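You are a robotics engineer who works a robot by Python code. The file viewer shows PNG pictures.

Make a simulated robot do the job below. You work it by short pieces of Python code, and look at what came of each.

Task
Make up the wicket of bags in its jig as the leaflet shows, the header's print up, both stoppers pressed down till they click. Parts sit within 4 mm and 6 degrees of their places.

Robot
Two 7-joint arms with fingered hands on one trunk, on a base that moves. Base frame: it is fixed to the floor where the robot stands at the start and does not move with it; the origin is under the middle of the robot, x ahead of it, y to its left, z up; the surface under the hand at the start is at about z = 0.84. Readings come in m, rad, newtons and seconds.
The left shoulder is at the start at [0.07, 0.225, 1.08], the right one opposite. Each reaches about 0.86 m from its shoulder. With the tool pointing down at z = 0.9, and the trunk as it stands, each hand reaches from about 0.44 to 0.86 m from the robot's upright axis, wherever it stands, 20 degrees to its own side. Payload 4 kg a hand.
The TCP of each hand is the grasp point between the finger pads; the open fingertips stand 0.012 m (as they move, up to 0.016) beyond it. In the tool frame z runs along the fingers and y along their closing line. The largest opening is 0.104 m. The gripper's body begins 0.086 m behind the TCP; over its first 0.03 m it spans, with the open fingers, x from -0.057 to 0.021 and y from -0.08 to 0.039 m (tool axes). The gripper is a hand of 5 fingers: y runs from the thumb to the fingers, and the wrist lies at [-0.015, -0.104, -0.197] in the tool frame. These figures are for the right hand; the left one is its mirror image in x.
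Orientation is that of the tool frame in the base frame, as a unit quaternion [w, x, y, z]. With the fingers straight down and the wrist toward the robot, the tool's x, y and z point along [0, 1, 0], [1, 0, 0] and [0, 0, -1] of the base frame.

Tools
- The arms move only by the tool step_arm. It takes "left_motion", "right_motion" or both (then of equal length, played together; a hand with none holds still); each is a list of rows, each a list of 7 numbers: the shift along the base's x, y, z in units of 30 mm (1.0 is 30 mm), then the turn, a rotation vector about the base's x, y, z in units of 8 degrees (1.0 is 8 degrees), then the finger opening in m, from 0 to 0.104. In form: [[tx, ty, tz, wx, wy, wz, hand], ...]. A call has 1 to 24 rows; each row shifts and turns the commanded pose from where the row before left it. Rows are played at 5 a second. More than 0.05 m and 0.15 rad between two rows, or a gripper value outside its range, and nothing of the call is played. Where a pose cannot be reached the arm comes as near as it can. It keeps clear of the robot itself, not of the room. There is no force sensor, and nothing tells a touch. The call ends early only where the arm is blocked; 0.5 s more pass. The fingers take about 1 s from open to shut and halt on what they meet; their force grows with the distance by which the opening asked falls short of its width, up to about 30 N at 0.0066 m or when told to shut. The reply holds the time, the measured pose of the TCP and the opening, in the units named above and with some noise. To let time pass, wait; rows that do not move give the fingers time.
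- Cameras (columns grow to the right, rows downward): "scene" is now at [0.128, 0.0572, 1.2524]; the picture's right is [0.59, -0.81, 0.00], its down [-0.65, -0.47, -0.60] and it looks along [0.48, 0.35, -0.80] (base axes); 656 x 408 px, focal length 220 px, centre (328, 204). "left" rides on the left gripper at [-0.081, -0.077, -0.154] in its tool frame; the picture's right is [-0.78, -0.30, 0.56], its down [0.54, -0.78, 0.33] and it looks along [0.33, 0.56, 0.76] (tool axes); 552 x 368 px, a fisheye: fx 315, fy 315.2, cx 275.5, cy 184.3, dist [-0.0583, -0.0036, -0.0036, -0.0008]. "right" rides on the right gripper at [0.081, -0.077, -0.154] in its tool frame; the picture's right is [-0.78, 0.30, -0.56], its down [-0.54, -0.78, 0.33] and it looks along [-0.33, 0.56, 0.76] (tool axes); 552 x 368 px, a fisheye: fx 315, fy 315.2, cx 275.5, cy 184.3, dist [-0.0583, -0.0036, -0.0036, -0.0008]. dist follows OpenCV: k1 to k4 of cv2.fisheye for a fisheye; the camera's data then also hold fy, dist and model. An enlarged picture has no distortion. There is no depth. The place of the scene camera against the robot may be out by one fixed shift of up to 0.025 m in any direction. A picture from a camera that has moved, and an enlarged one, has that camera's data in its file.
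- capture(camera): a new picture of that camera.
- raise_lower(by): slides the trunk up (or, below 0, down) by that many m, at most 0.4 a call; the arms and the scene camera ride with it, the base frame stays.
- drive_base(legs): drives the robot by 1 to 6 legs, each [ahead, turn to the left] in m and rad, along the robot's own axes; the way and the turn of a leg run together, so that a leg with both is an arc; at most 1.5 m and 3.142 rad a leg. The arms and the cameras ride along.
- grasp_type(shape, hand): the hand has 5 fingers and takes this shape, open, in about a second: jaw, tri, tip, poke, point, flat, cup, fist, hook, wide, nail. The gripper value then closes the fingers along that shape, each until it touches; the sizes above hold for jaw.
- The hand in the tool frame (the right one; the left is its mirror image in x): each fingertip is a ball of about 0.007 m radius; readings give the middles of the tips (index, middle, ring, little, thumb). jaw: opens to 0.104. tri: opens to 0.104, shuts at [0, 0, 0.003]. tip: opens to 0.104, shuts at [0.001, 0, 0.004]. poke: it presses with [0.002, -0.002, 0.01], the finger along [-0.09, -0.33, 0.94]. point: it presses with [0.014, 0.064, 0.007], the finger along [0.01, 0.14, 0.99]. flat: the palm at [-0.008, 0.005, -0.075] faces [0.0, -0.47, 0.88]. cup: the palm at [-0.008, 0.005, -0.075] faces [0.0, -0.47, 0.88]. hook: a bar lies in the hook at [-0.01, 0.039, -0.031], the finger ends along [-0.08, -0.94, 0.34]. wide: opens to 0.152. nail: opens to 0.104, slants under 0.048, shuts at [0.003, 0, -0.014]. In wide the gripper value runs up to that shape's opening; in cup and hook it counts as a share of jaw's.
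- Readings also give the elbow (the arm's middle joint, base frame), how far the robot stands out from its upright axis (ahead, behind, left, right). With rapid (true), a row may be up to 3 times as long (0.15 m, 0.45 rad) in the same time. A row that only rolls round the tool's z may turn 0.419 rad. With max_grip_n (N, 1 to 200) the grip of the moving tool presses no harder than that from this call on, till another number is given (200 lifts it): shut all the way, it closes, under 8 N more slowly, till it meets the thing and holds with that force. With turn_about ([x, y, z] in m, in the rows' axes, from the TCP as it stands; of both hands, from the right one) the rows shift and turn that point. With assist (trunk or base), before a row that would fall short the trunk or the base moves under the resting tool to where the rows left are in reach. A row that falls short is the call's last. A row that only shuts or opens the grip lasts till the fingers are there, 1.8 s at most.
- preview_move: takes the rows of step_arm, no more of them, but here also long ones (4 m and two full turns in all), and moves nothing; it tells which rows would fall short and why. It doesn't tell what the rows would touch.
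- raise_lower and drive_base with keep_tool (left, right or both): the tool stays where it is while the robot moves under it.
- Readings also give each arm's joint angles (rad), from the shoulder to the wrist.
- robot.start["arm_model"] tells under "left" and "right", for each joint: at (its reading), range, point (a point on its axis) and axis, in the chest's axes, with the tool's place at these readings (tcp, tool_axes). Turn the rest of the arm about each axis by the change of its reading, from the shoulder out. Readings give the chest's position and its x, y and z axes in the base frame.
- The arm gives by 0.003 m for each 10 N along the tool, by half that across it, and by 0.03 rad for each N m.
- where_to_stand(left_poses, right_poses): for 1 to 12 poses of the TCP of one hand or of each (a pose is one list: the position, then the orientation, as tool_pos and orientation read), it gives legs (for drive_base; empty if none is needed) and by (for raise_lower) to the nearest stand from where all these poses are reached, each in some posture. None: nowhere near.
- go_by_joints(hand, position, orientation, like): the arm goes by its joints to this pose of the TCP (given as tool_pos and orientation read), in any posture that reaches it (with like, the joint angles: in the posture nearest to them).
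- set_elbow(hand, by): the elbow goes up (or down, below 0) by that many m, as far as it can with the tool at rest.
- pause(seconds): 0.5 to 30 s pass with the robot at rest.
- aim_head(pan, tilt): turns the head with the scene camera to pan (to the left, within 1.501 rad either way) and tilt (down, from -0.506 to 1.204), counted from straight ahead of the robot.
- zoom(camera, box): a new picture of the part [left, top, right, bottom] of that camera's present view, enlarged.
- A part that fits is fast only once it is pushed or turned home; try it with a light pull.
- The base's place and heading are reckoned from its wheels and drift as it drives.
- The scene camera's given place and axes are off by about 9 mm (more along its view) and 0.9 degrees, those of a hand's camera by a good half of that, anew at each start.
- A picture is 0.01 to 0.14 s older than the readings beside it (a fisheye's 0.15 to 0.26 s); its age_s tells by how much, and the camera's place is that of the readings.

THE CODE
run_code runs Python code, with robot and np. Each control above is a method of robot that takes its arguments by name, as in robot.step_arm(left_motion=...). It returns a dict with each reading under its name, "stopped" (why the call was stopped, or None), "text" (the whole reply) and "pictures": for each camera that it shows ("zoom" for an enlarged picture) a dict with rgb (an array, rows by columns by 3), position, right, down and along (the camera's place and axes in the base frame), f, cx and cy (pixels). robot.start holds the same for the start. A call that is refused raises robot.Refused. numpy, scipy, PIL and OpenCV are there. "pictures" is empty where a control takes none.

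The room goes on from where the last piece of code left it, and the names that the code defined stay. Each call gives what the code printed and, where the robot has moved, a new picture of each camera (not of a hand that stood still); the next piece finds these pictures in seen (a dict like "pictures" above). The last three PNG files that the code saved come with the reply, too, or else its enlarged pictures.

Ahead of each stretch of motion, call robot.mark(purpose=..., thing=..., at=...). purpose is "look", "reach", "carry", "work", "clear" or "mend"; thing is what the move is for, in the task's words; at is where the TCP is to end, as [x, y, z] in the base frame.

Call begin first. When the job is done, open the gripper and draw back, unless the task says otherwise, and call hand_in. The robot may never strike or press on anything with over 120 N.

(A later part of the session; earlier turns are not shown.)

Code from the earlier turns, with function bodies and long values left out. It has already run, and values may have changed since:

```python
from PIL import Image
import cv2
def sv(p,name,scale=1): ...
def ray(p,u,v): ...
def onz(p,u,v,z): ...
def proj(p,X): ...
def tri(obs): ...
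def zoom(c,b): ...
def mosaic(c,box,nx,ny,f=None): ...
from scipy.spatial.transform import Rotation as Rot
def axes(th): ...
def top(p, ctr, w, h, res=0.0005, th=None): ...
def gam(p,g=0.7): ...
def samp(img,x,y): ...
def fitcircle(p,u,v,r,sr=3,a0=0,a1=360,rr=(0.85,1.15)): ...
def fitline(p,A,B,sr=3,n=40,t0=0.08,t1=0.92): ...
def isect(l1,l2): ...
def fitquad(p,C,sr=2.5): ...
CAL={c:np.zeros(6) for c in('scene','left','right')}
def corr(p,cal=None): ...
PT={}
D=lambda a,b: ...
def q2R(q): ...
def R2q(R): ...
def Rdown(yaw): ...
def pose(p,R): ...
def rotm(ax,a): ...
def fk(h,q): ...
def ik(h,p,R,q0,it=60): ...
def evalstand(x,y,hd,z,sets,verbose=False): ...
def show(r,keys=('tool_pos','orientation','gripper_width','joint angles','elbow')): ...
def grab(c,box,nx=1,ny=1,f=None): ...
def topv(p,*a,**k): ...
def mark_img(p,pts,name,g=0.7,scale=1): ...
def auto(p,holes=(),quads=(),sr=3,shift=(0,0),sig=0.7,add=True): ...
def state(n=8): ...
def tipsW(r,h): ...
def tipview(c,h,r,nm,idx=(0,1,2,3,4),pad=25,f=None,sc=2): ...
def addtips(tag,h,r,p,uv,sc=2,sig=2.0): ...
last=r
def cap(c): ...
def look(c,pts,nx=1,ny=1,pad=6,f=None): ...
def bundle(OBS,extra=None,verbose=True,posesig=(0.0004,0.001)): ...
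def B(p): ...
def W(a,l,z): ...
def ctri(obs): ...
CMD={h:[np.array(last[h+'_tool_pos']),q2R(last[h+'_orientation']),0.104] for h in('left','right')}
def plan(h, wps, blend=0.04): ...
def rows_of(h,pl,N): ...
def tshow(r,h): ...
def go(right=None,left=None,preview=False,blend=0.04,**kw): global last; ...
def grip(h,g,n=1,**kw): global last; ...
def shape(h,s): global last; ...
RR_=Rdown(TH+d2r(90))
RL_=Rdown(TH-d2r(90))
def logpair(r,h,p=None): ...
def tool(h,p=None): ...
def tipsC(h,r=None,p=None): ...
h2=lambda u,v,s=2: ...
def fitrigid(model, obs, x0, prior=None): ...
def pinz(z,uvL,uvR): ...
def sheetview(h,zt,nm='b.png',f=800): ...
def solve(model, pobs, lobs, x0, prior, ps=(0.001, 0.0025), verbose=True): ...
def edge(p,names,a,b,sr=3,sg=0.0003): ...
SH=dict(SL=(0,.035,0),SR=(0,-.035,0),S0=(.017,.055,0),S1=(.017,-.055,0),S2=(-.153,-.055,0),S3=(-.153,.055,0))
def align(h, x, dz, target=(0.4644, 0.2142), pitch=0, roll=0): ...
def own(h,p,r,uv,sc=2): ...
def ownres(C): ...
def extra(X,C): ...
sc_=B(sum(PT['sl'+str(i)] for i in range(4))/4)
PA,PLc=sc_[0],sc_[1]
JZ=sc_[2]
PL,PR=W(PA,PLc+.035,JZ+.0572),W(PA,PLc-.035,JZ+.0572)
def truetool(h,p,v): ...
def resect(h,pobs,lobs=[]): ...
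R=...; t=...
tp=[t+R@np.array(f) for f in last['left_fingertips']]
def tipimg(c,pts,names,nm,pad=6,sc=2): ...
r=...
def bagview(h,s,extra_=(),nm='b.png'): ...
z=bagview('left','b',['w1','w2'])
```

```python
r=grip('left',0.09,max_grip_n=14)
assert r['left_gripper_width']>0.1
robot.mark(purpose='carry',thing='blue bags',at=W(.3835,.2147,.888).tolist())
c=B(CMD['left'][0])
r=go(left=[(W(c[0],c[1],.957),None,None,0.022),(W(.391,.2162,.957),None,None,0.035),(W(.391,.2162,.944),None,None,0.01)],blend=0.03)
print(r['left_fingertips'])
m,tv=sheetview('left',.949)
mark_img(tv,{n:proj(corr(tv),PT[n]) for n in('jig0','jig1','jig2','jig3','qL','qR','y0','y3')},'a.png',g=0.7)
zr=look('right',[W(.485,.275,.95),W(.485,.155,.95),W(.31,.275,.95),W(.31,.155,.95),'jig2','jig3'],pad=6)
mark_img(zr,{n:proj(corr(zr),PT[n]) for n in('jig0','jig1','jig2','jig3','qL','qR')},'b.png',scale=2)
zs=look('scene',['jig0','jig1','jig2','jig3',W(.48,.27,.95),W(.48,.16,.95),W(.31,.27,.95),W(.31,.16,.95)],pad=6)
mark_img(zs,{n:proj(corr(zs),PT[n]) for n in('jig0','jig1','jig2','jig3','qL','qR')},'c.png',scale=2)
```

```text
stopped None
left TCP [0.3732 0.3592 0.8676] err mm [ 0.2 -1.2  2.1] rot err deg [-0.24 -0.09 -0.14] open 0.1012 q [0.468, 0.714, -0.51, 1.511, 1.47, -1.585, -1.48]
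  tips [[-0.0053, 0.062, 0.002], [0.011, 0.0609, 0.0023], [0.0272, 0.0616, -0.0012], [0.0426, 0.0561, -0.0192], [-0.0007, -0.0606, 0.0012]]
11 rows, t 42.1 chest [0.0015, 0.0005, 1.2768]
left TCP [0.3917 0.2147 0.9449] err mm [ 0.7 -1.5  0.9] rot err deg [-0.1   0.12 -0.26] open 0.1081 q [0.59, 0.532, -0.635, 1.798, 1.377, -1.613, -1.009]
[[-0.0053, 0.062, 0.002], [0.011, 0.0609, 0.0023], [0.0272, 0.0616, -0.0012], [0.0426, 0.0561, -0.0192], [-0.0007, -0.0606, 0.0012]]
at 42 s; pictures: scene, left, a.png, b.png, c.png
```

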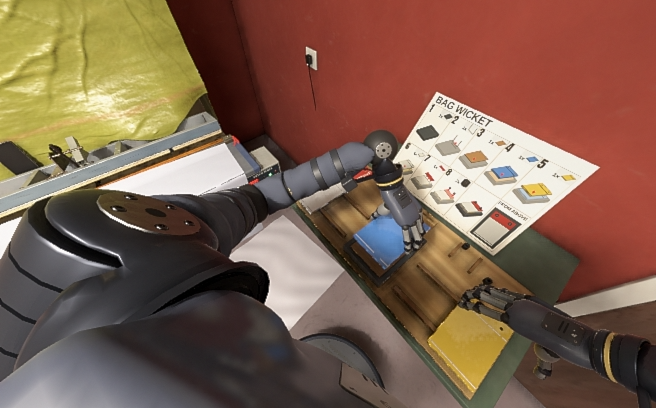

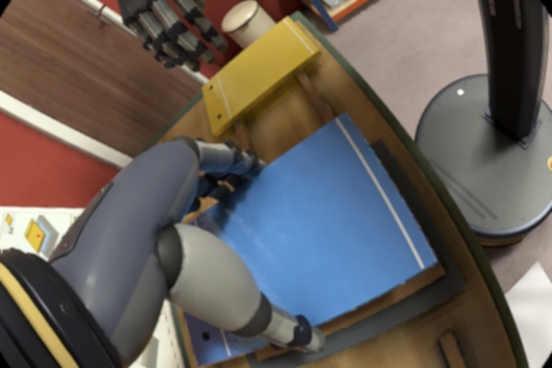

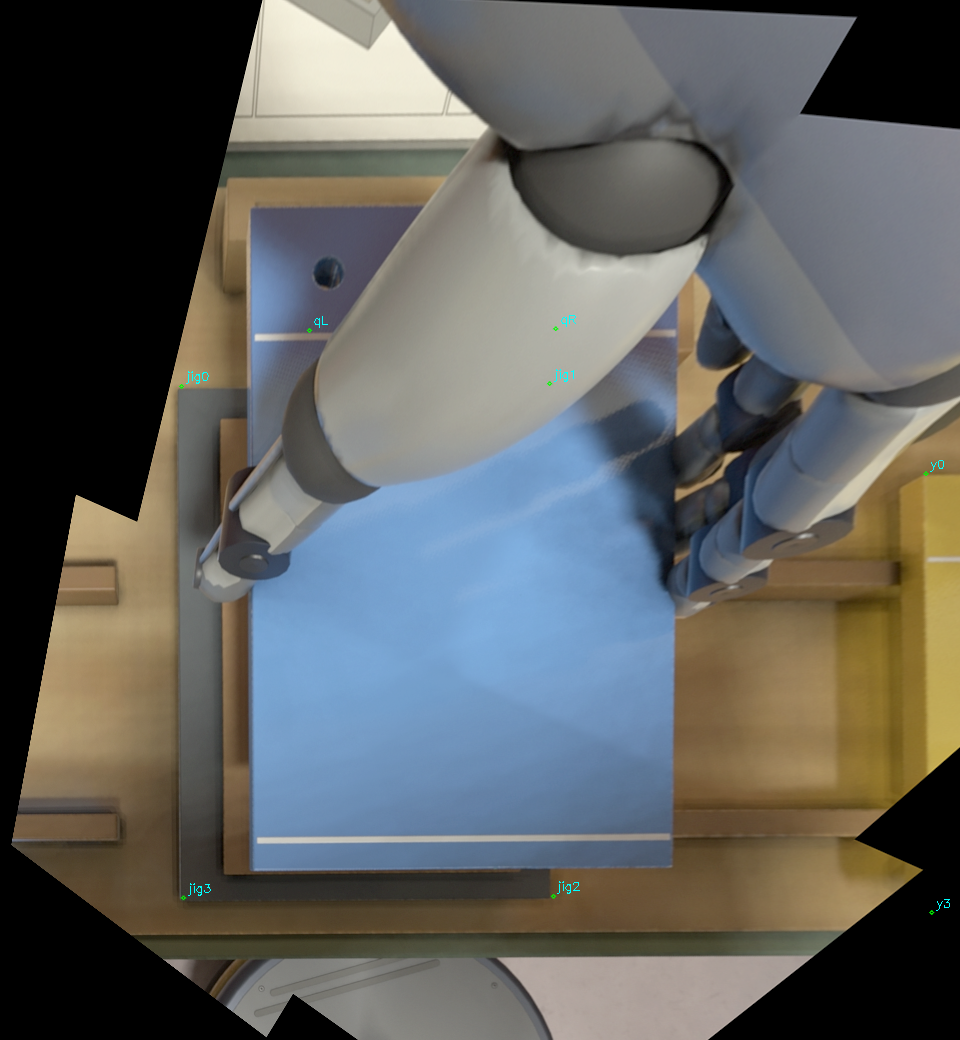

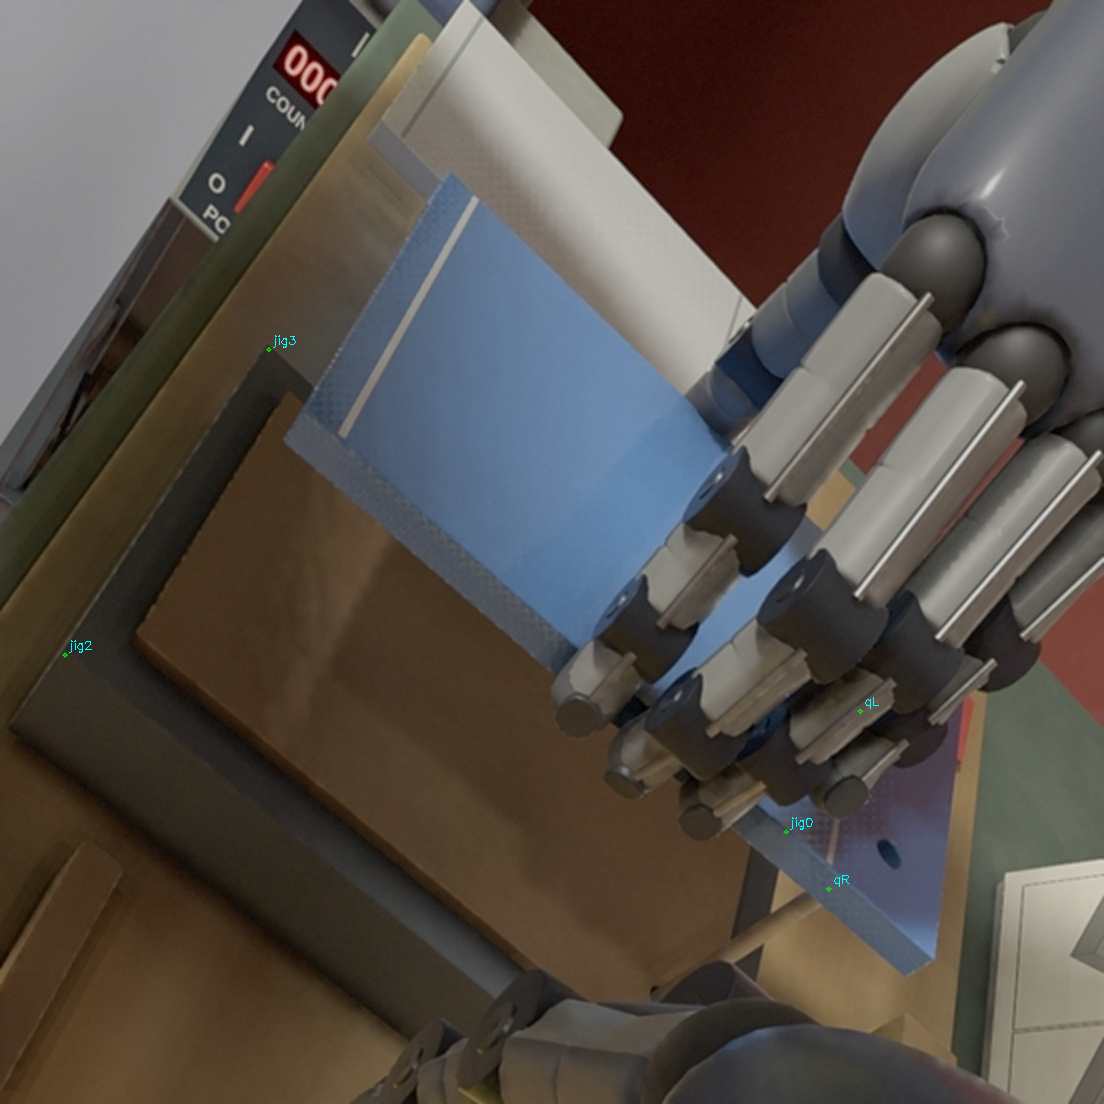

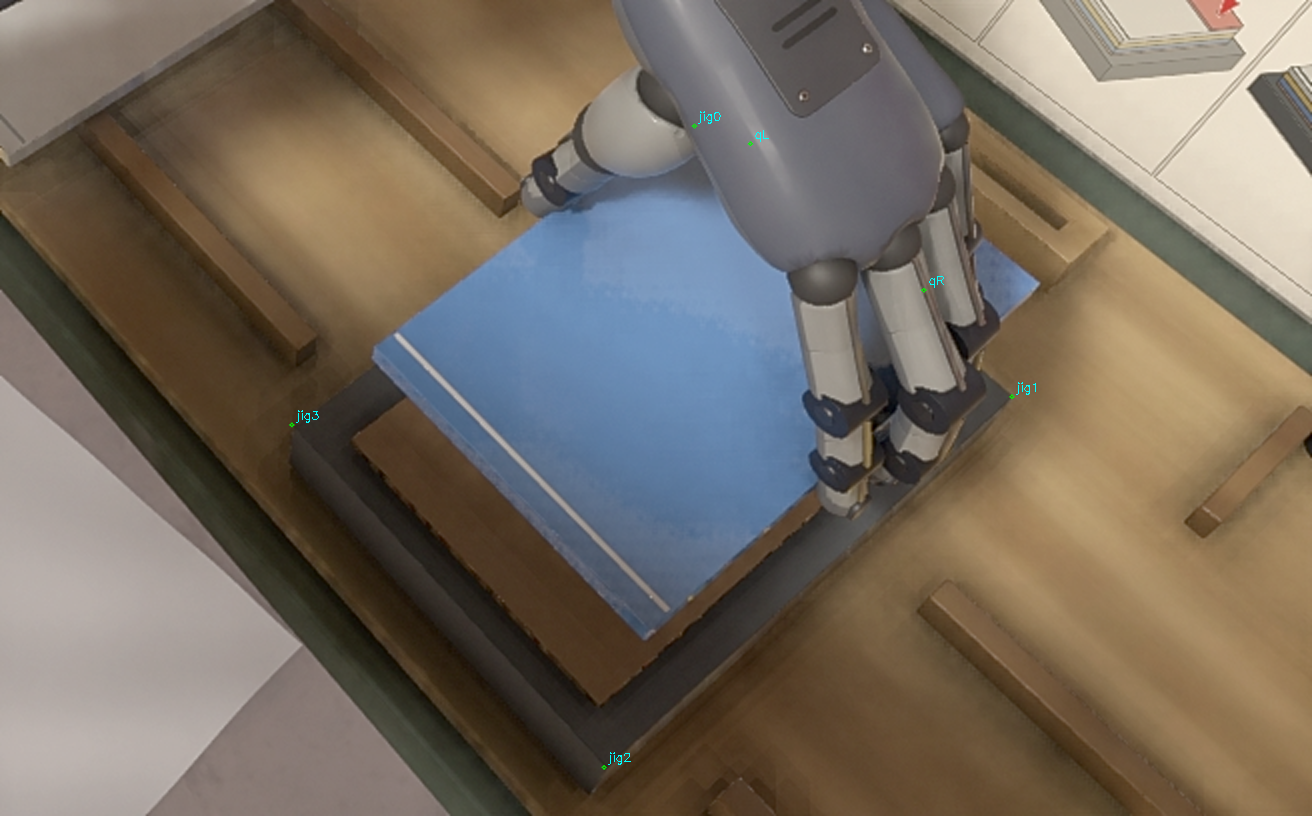

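```python
hc=fitcircle(tv,328,273,15.5,2);print(hc)
po=[('SL',tv,*hc[:2]),('jig0',tv,179.5,389),('jig3',tv,180,899),('jig2',tv,550,897),('y0',tv,923,476),
    ('SR',zr,*h2(889,853)),('S1',zr,*h2(935,959)),('S3',zr,*h2(450,173),.0005),('jig3',zr,*h2(268,345),.0005),('jig2',zr,*h2(63,655),.0007),('w3',zr,*h2(469,2),.001),
    ('S3',zs,*h2(374,347),.0005),('S1',zs,*h2(1039,282),.0005),('jig3',zs,*h2(292,428),.0007),('jig1',zs,*h2(1013,397),.0005)]
lo=edge(tv,('S0','S1'),(260,208),(410,206))+edge(tv,('S1','S2'),(677,290),(677,430))+edge(tv,('S1','S2'),(675,630),(672,860))+edge(tv,('S2','S3'),(262,870),(665,866))+edge(tv,('S3','S0'),(252.5,215),(253,420),sr=1.5)+edge(tv,('S3','S0'),(254,620),(255,860),sr=1.5)
x,P,V=solve(SH,po,lo,[PA,PLc,.947,0,0,0],[.01]*3+[.1]*3);print(P);print(PA,PLc)
print('true TCP - cmd',1000*B(truetool('left',tv,V['left'])[0]-CMD['left'][0]))
```

```text
(np.float64(328.15631769691663), np.float64(272.41983895275075), np.float64(14.685165207626142))
pose [0.4652 0.2128 0.9496] rot(a,l,z) deg [-0.01 -1.72  0.24] [] sd [0.3 0.2 0.3] [0.22 0.17 0.11]
 res(sig) SL/l:-0.3,-1.0 jig0/l:-0.6,0.7 jig3/l:0.5,-0.1 jig2/l:0.1,-1.0 y0/l:-0.3,0.1 SR/r:-0.1,-0.0 S1/r:0.3,0.1 S3/r:-0.6,-0.6 jig3/r:0.7,1.2 jig2/r:-0.8,0.1 w3/r:0.2,-1.2 S3/s:-0.7,-1.1 S1/s:-0.1,0.4 jig3/s:-0.1,0.9 jig1/s:0.7,-0.2 S0-S1/l:-0.2 S0-S1/l:-0.2 S1-S2/l:-0.3 S1-S2/l:-0.4 S1-S2/l:0.1 S1-S2/l:0.6 S2-S3/l:0.5 S2-S3/l:0.5 S3-S0/l:-0.2 S3-S0/l:0.6 S3-S0/l:-0.4 S3-S0/l:0.5
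 cam left [ 0.5 -1.   0.2] [ 0.02 -0.04  0.05]
 cam right [ 0.3 -0.   0. ] [-0.04 -0.02  0.04]
 cam scene [-0.3  0.4  0.4] [ 0.06 -0.   -0.02]
{'SL': array([0.465 , 0.2478, 0.9496]), 'SR': array([0.4653, 0.1778, 0.9496]), 'S0': array([0.482 , 0.2678, 0.9501]), 'S1': array([0.4824, 0.1578, 0.9501]), 'S2': array([0.3125, 0.1571, 0.945 ]), 'S3': array([0.312 , 0.2671, 0.945 ])}
0.46536542559148886 0.2146797912996643
true TCP - cmd [ 0.9136 -3.0067  1.2776]
at 42 s; pictures: none, as the robot has not moved
```

```python
p1,R1=align('left',x,-0.005,(PA,PLc));p2,_=align('left',x,-0.023,(PA,PLc))
r=go(left=[(p1,R1,None,0.006),(p2,None,None,0.005)],blend=0.002)
def pinviews(cl='left',cr='right'):
    zl=look(cl,[PL+W(.03,-.03,0),PL+W(-.03,.03,-.03),PL+W(.03,.03,0),PL+W(-.03,-.03,0)],pad=4);mark_img(zl,{'q':proj(corr(zl),PL)},'a.png',scale=1.3)
    z=look(cr,[PR+W(.025,-.03,0),PR+W(-.03,.03,-.03),PR+W(.025,.03,0),PR+W(-.03,-.03,0)],pad=5);mark_img(z,{'q':proj(corr(z),PR)},'b.png',scale=1.3)
    return zl,z
pinviews();
```

```text
5 rows, t 43.4 chest [0.0015, 0.0005, 1.2768]
left TCP [0.3921 0.2165 0.9215] err mm [ 0.9 -1.9  0.5] rot err deg [-0.1   0.12 -0.01] open 0.1081 q [0.559, 0.534, -0.649, 1.765, 1.354, -1.576, -1.058]
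at 43 s; pictures: scene, left, a.png, b.png
```

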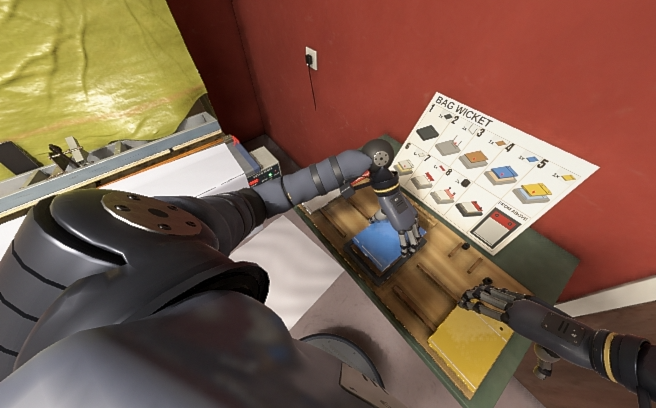

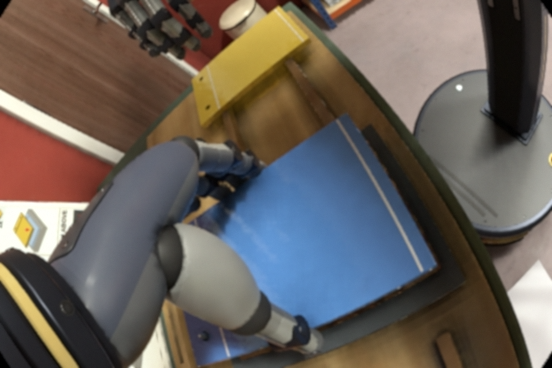

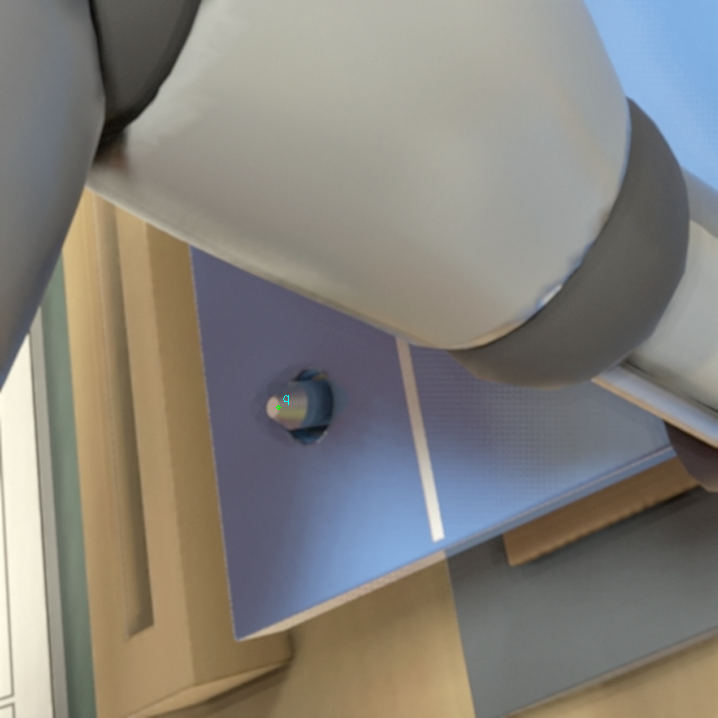

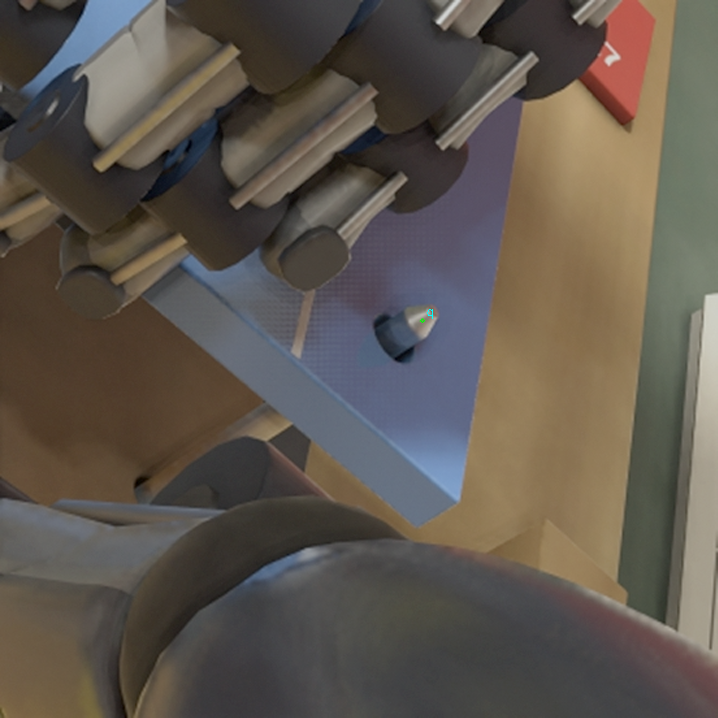

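```python
c=B(CMD['left'][0])
r=go(left=[(W(c[0],c[1],.886),None,None,0.009)])
robot.mark(purpose='clear',thing='blue bags',at=W(c[0],c[1],.975).tolist())
r=grip('left',0.122)
yc=B(sum(PT['y'+str(i)] for i in range(4))/4);wc=B(sum(PT['w'+str(i)] for i in range(4))/4);print(yc,wc)
robot.mark(purpose='reach',thing='yellow bags',at=W(yc[0]-.007,yc[1],.865).tolist())
r=go(left=[(W(c[0],c[1],.975),None,0.122,0.03),(W(wc[0]-.007,wc[1]+.002,.965),RL_,0.125)],
     right=[(W(yc[0]-.0075,yc[1]+.001,.865),RR_,0.122,0.02)],blend=0.035)
print(r['right_fingertips'])
z=bagview('right','y')
zs=look('scene',['jig0','jig1','jig2','jig3','qL','qR'],pad=8)
mark_img(zs,{n:proj(corr(zs),PT[n]) for n in('jig0','jig1','jig2','jig3','qL','qR')},'c.png',scale=2)
```

```text
5 rows, t 44.7 chest [0.0015, 0.0005, 1.2768]
left TCP [0.3919 0.2165 0.8872] err mm [ 0.7 -1.9  1.2] rot err deg [-0.22  0.14 -0.01] open 0.1082 q [0.518, 0.525, -0.67, 1.702, 1.321, -1.52, -1.131]
stopped None
left TCP [0.3917 0.2165 0.8877] err mm [ 0.5 -2.   1.7] rot err deg [-0.11  0.01 -0.01] open 0.1224 q [0.518, 0.525, -0.67, 1.703, 1.321, -1.52, -1.129]
  tips [[-0.0061, 0.0674, -0.0033], [0.0113, 0.0685, -0.0018], [0.0282, 0.0686, -0.0053], [0.0433, 0.0639, -0.0235], [-0.0001, -0.0692, -0.0042]]
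[ 0.3811 -0.0598  0.8699] [0.3788 0.4876 0.87  ]
12 rows, t 48.8 chest [0.0014, 0.0005, 1.2773]
right TCP [ 0.3741 -0.0612  0.8657] err mm [ 0.6 -2.4  0.7] rot err deg [ 0.22 -0.14 -0.03] open 0.1235 q [1.044, 1.131, -1.761, 2.15, 1.138, -0.527, -0.248]
left TCP [0.3732 0.4891 0.9649] err mm [ 1.3 -0.4 -0.1] rot err deg [-0.23  0.02 -0.26] open 0.1238 q [0.709, 0.888, -0.49, 1.292, 1.646, -1.812, -1.637]
[[0.0065, 0.0666, -0.0032], [-0.011, 0.0676, -0.0011], [-0.0286, 0.0693, -0.0052], [-0.0434, 0.0659, -0.0251], [0.0, -0.0694, -0.0032]]
at 49 s; pictures: scene, right, left, b.png, c.png
```

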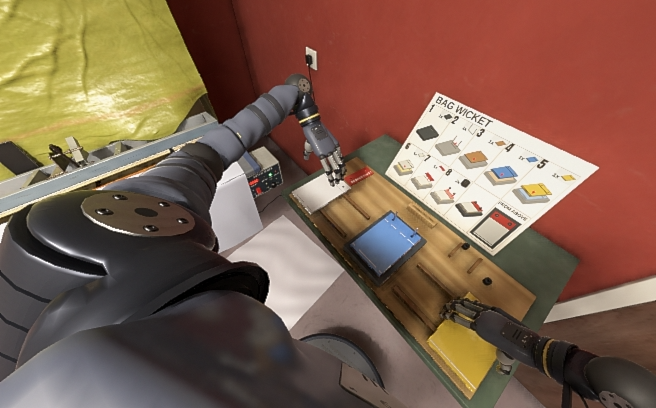

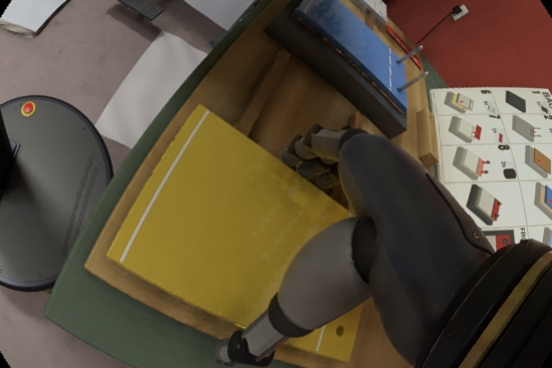

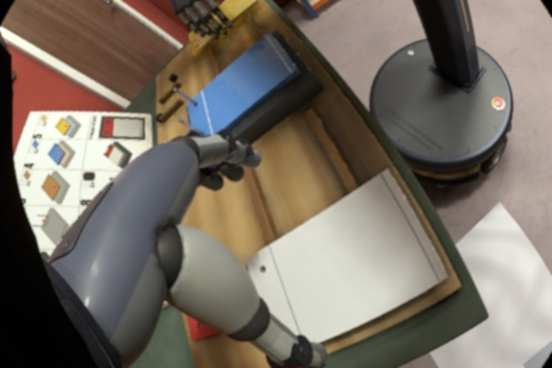

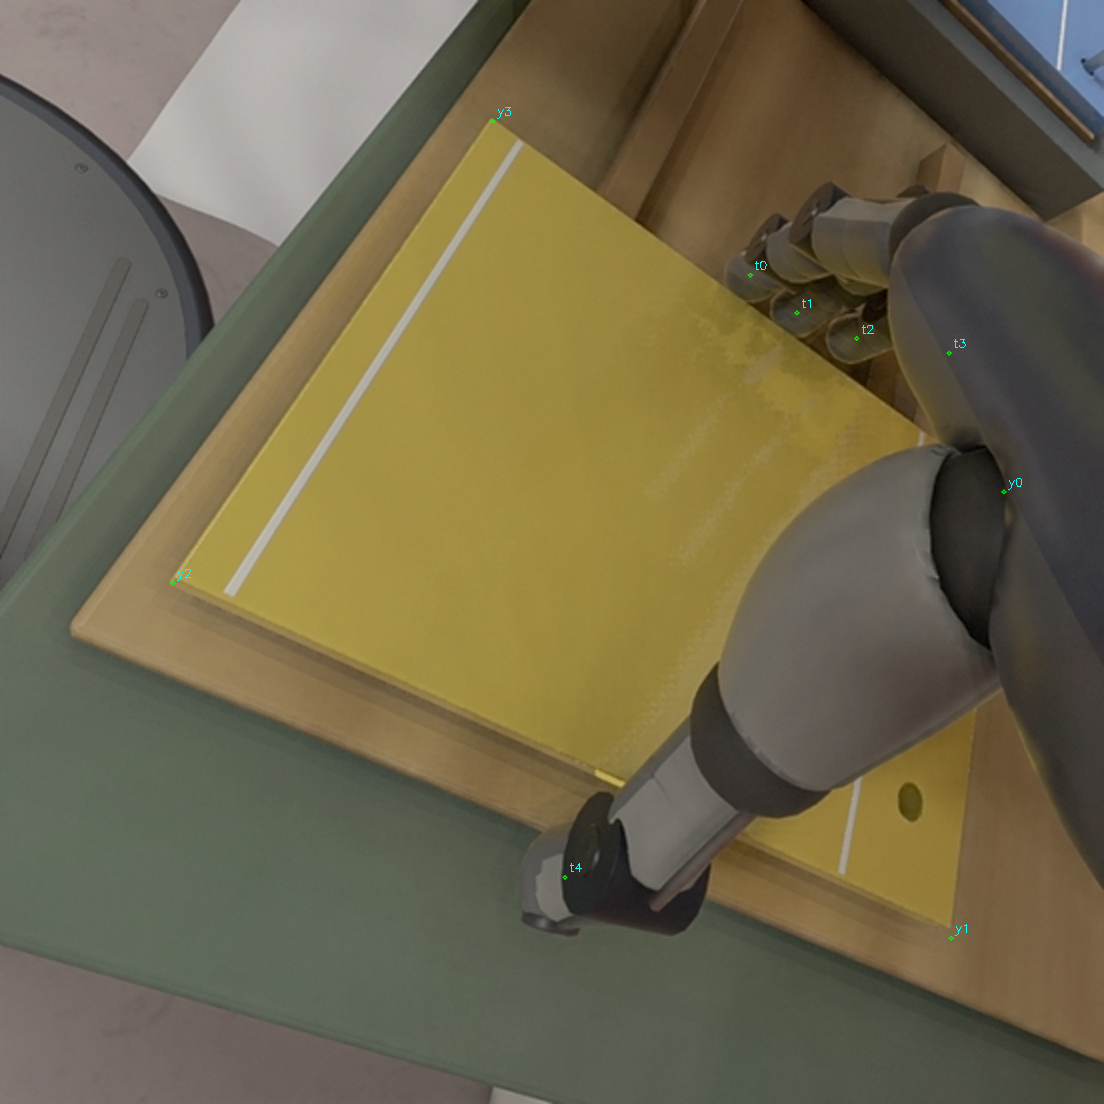

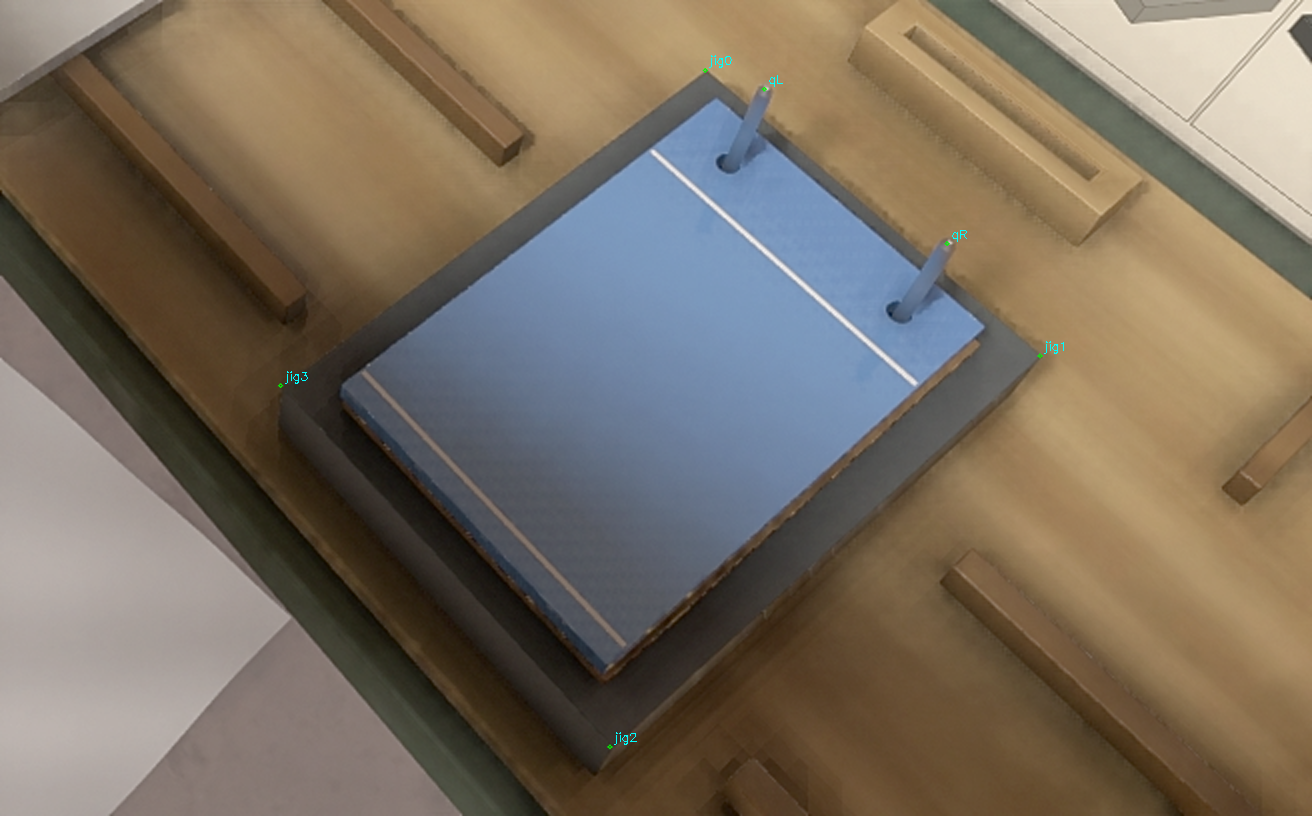

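```python
zr=look('right',['jig0','jig1','jig2','jig3','qL','qR'],pad=4)
mark_img(zr,{n:proj(corr(zr),PT[n]) for n in('jig0','jig1','jig2','jig3','qL','qR')},'b.png',scale=2,g=.55)
for n,uv,al in(('S0',(716,98),(PA+.017,PLc+.055)),('S1',(985,326),(PA+.017,PLc-.055)),('S3',(341,385),(PA-.153,PLc+.055))):
    print(n,B(onz(corr(zs),*h2(*uv),0.8876)),al)
```

```text
S0 [0.4831 0.2707 0.8876] (np.float64(0.48236542559148887), np.float64(0.2696797912996643))
S1 [0.4841 0.1609 0.8876] (np.float64(0.48236542559148887), np.float64(0.1596797912996643))
S3 [0.3131 0.2697 0.8876] (np.float64(0.31236542559148883), np.float64(0.2696797912996643))
at 49 s; pictures: b.png
```

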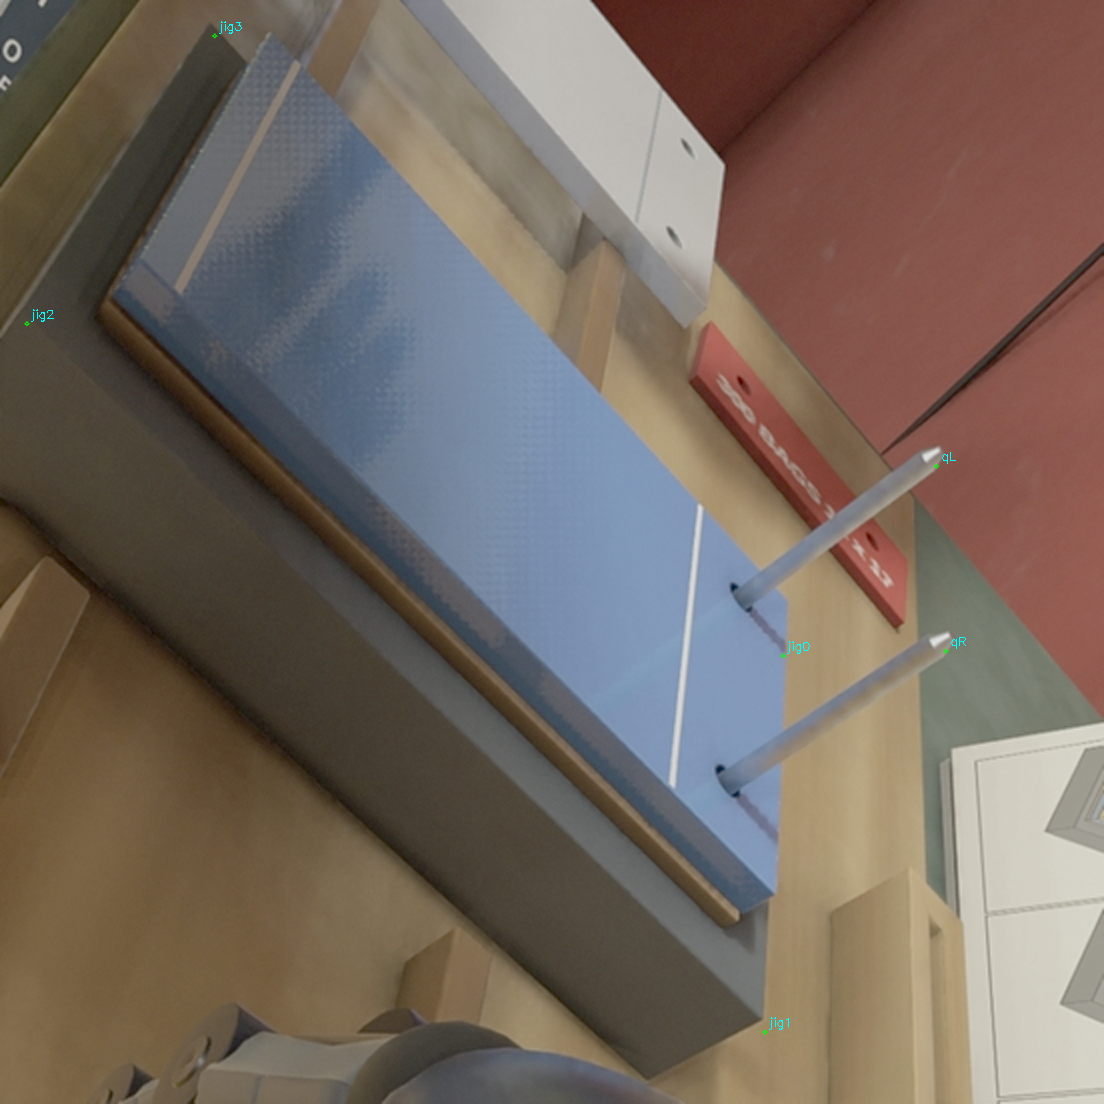

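```python
r=grip('right',0.09,max_grip_n=14)
assert r['right_gripper_width']>0.095 and r['right_fingertips'][4][1]<-0.058
robot.mark(purpose='carry',thing='yellow bags',at=W(.39,.2147,.892).tolist())
c=B(CMD['right'][0])
r=go(right=[(W(c[0],c[1],.957),None,None,0.022),(W(.390,.2164,.957),None,None,0.04),(W(.390,.2164,.943),None,None,0.01)],blend=0.035)
print(r['right_fingertips'])
m,tv=sheetview('right',.948)
mark_img(tv,{n:proj(corr(tv),PT[n]) for n in('jig0','jig1','jig2','jig3','qL','qR','w1','w2')},'a.png',g=0.7)
zl=look('left',[W(.485,.275,.95),W(.485,.155,.95),W(.31,.275,.95),W(.31,.155,.95),'jig0','jig3'],pad=6)
mark_img(zl,{n:proj(corr(zl),PT[n]) for n in('jig0','jig1','jig2','jig3','qL','qR')},'b.png',scale=2)
zs=look('scene',['jig0','jig1','jig2','jig3',W(.48,.27,.95),W(.48,.16,.95),W(.31,.27,.95),W(.31,.16,.95)],pad=6)
mark_img(zs,{n:proj(corr(zs),PT[n]) for n in('jig0','jig1','jig2','jig3','qL','qR')},'c.png',scale=2)
```

```text
stopped None
right TCP [ 0.3738 -0.0615  0.8662] err mm [ 0.2 -2.8  1.2] rot err deg [ 0.46 -0.04 -0.03] open 0.1096 q [1.044, 1.133, -1.761, 2.152, 1.143, -0.524, -0.25]
  tips [[0.0054, 0.0611, 0.0012], [-0.0118, 0.06, 0.0028], [-0.0271, 0.0601, -0.0007], [-0.0428, 0.0538, -0.0177], [0.0019, -0.0602, 0.0009]]
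14 rows, t 53.4 chest [0.0014, 0.0009, 1.2764]
right TCP [0.3907 0.2139 0.9446] err mm [ 0.7 -2.5  1.6] rot err deg [0.14 0.22 0.09] open 0.1001 q [1.241, 0.312, -1.614, 1.768, 1.098, -0.859, 0.23]
[[0.0064, 0.0615, 0.001], [-0.0114, 0.0611, 0.0026], [-0.0273, 0.0609, -0.0002], [-0.0428, 0.0538, -0.0177], [-0.0014, -0.0601, 0.001]]
at 53 s; pictures: scene, right, a.png, b.png, c.png
```

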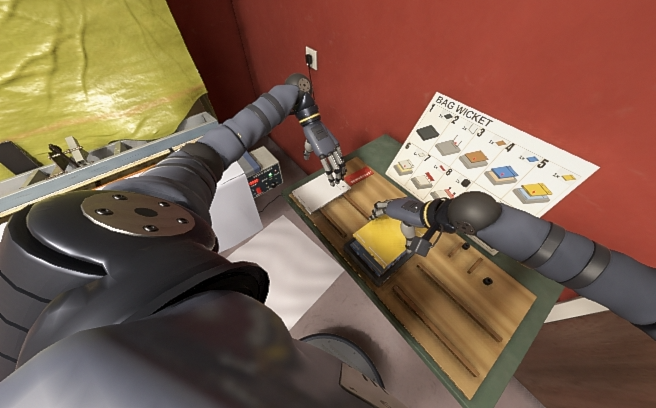

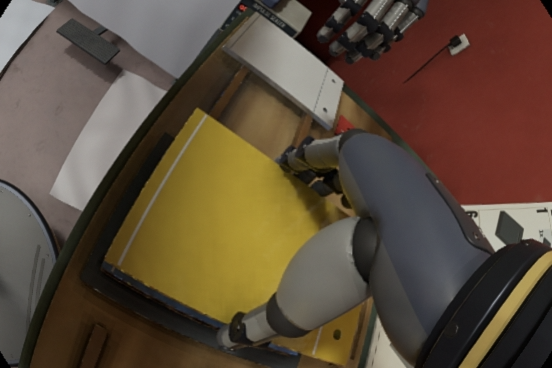

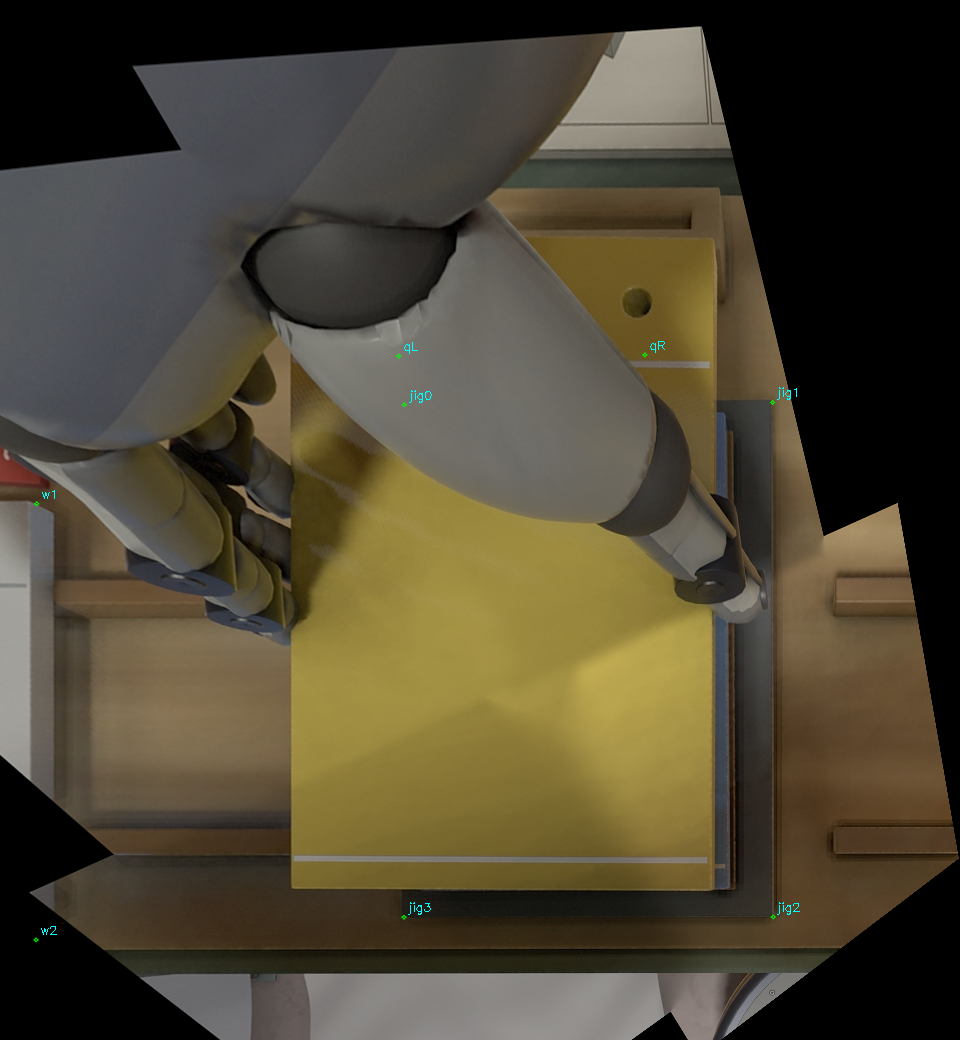

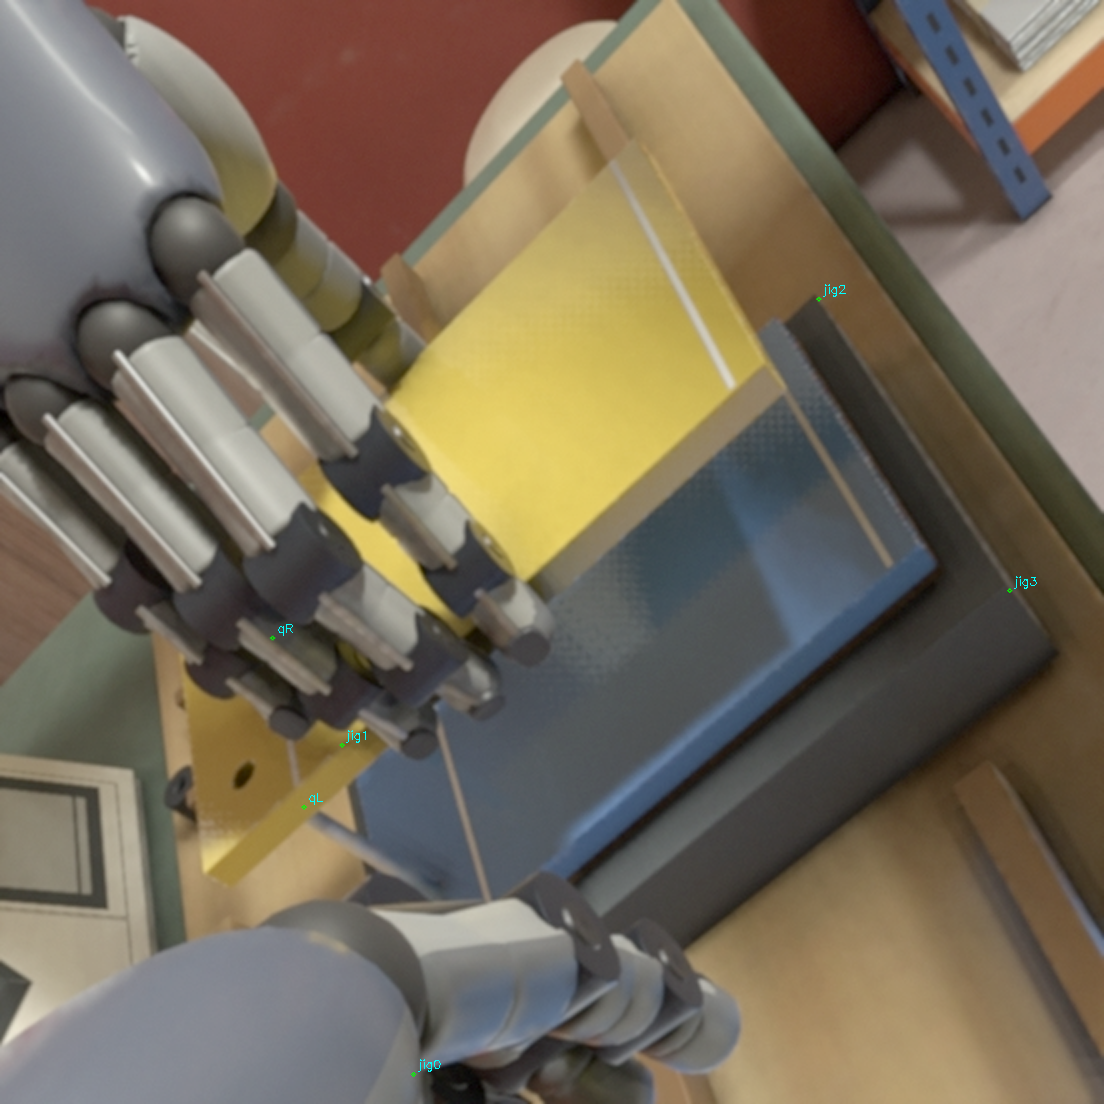

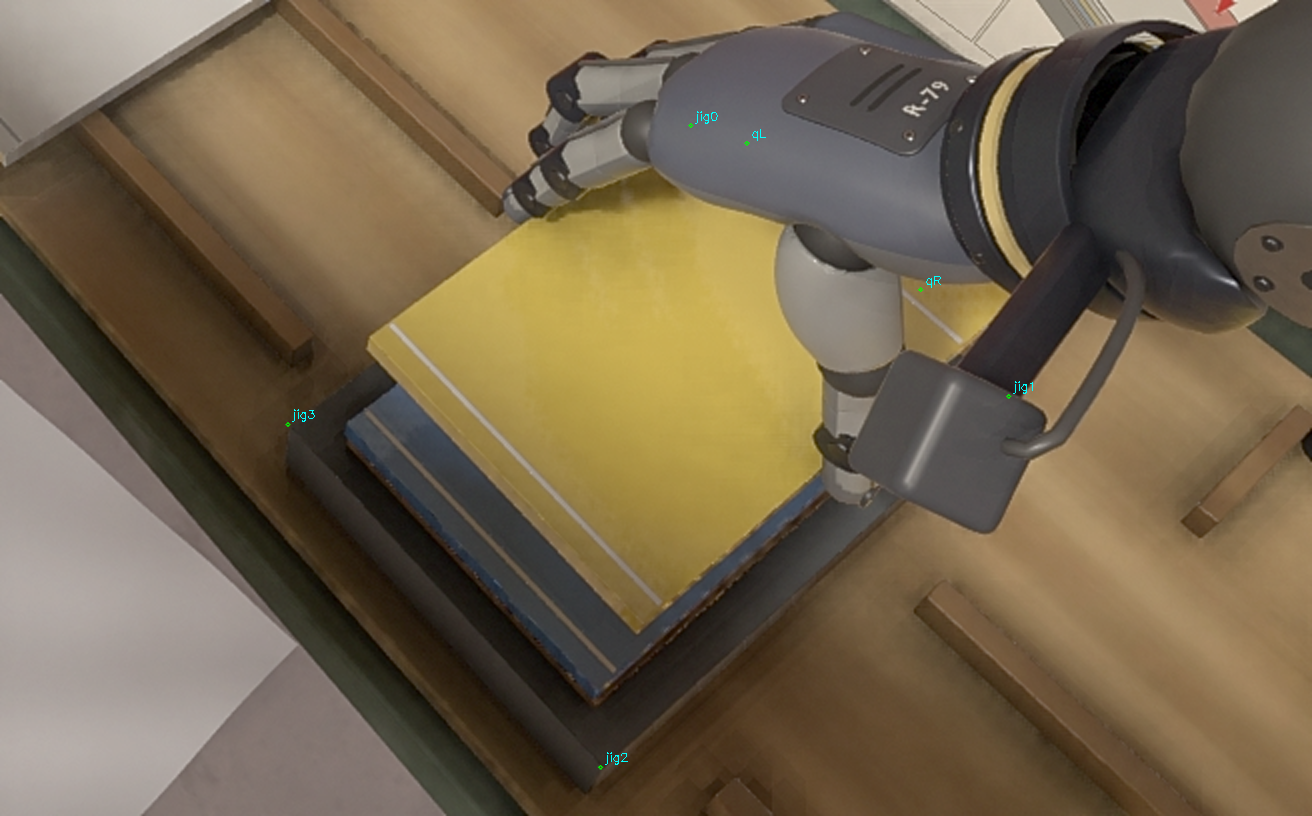

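```python
hc=fitcircle(tv,636.5,302.5,15,2);print(hc)
po=[('SR',tv,*hc[:2]),('jig1',tv,772,400),('jig3',tv,403,916,.0005),('jig2',tv,773,917),('w1',tv,30,503),
    ('SL',zl,*h2(243,775)),('S0',zl,*h2(205,873),.0005),('S3',zl,*h2(768,361),.0005),('S2',zl,*h2(636,137),.0007),('jig2',zl,*h2(815,296),.0005),('jig3',zl,*h2(1008,587),.0007),('brd2',zl,*h2(671,-8),.002),
    ('S3',zs,*h2(369,337),.0005),('jig3',zs,*h2(288,428),.0007),('jig2',zs,*h2(601,768),.001)]
lo=edge(tv,('S0','S1'),(545,237),(708,238))+edge(tv,('S1','S2'),(714,245),(714,480),sr=1.5)+edge(tv,('S1','S2'),(713,630),(712,880),sr=1.5)+edge(tv,('S2','S3'),(300,888),(700,890))+edge(tv,('S3','S0'),(291,370),(291,460))+edge(tv,('S3','S0'),(291,660),(292,880))
x,P,V=solve(SH,po,lo,[PA,PLc,.947,0,0,0],[.01]*3+[.1]*3);print(P);print(PA,PLc)
print('true TCP - cmd',1000*B(truetool('right',tv,V['right'])[0]-CMD['right'][0]))
```

```text
(np.float64(636.5131123838889), np.float64(302.4118883564161), np.float64(14.587536772963748))
pose [0.4669 0.2128 0.9463] rot(a,l,z) deg [ 0.85 -0.45 -0.35] [] sd [0.3 0.3 0.4] [0.24 0.17 0.11]
 res(sig) SR/r:1.7,-0.3 jig1/r:-0.7,-0.5 jig3/r:-0.5,-1.4 jig2/r:0.1,0.4 w1/r:1.1,0.9 SL/l:-0.6,-1.2 S0/l:0.1,0.6 S3/l:0.5,1.5 S2/l:-0.5,-0.1 jig2/l:0.1,-0.2 jig3/l:0.1,0.5 brd2/l:0.4,-0.1 S3/s:0.2,-0.2 jig3/s:-0.6,0.5 jig2/s:0.3,-0.3 S0-S1/r:-0.8 S0-S1/r:-0.3 S1-S2/r:0.4 S1-S2/r:0.9 S1-S2/r:0.4 S1-S2/r:-0.2 S2-S3/r:-0.6 S2-S3/r:0.1 S3-S0/r:-0.0 S3-S0/r:0.1 S3-S0/r:-0.3 S3-S0/r:0.1
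 cam right [ 0.3  0.6 -0.6] [-0.12  0.05 -0.11]
 cam left [ 0.4 -0.6 -1. ] [ 0.07  0.08 -0.03]
 cam scene [0.  0.2 0.1] [ 0.05 -0.02 -0.01]
{'SL': array([0.4671, 0.2478, 0.9468]), 'SR': array([0.4667, 0.1778, 0.9458]), 'S0': array([0.4842, 0.2677, 0.9473]), 'S1': array([0.4836, 0.1577, 0.9456]), 'S2': array([0.3136, 0.1587, 0.9443]), 'S3': array([0.3143, 0.2687, 0.9459])}
0.46536542559148886 0.2146797912996643
true TCP - cmd [ 2.8286 -2.9459  0.4472]
at 53 s; pictures: none, as the robot has not moved
```

```python
p1,R1=align('right',x,-0.002,(PA,PLc));p2,_=align('right',x,-0.020,(PA,PLc))
r=go(right=[(p1,R1,None,0.004),(p2,None,None,0.005)],blend=0.001)
pinviews();
```

```text
5 rows, t 54.6 chest [0.0015, 0.0008, 1.2763]
right TCP [0.3892 0.2163 0.9217] err mm [ 0.8 -1.5 -1.3] rot err deg [-0.1   0.12  0.09] open 0.0992 q [1.203, 0.3, -1.634, 1.733, 1.07, -0.827, 0.209]
at 55 s; pictures: scene, right, a.png, b.png
```

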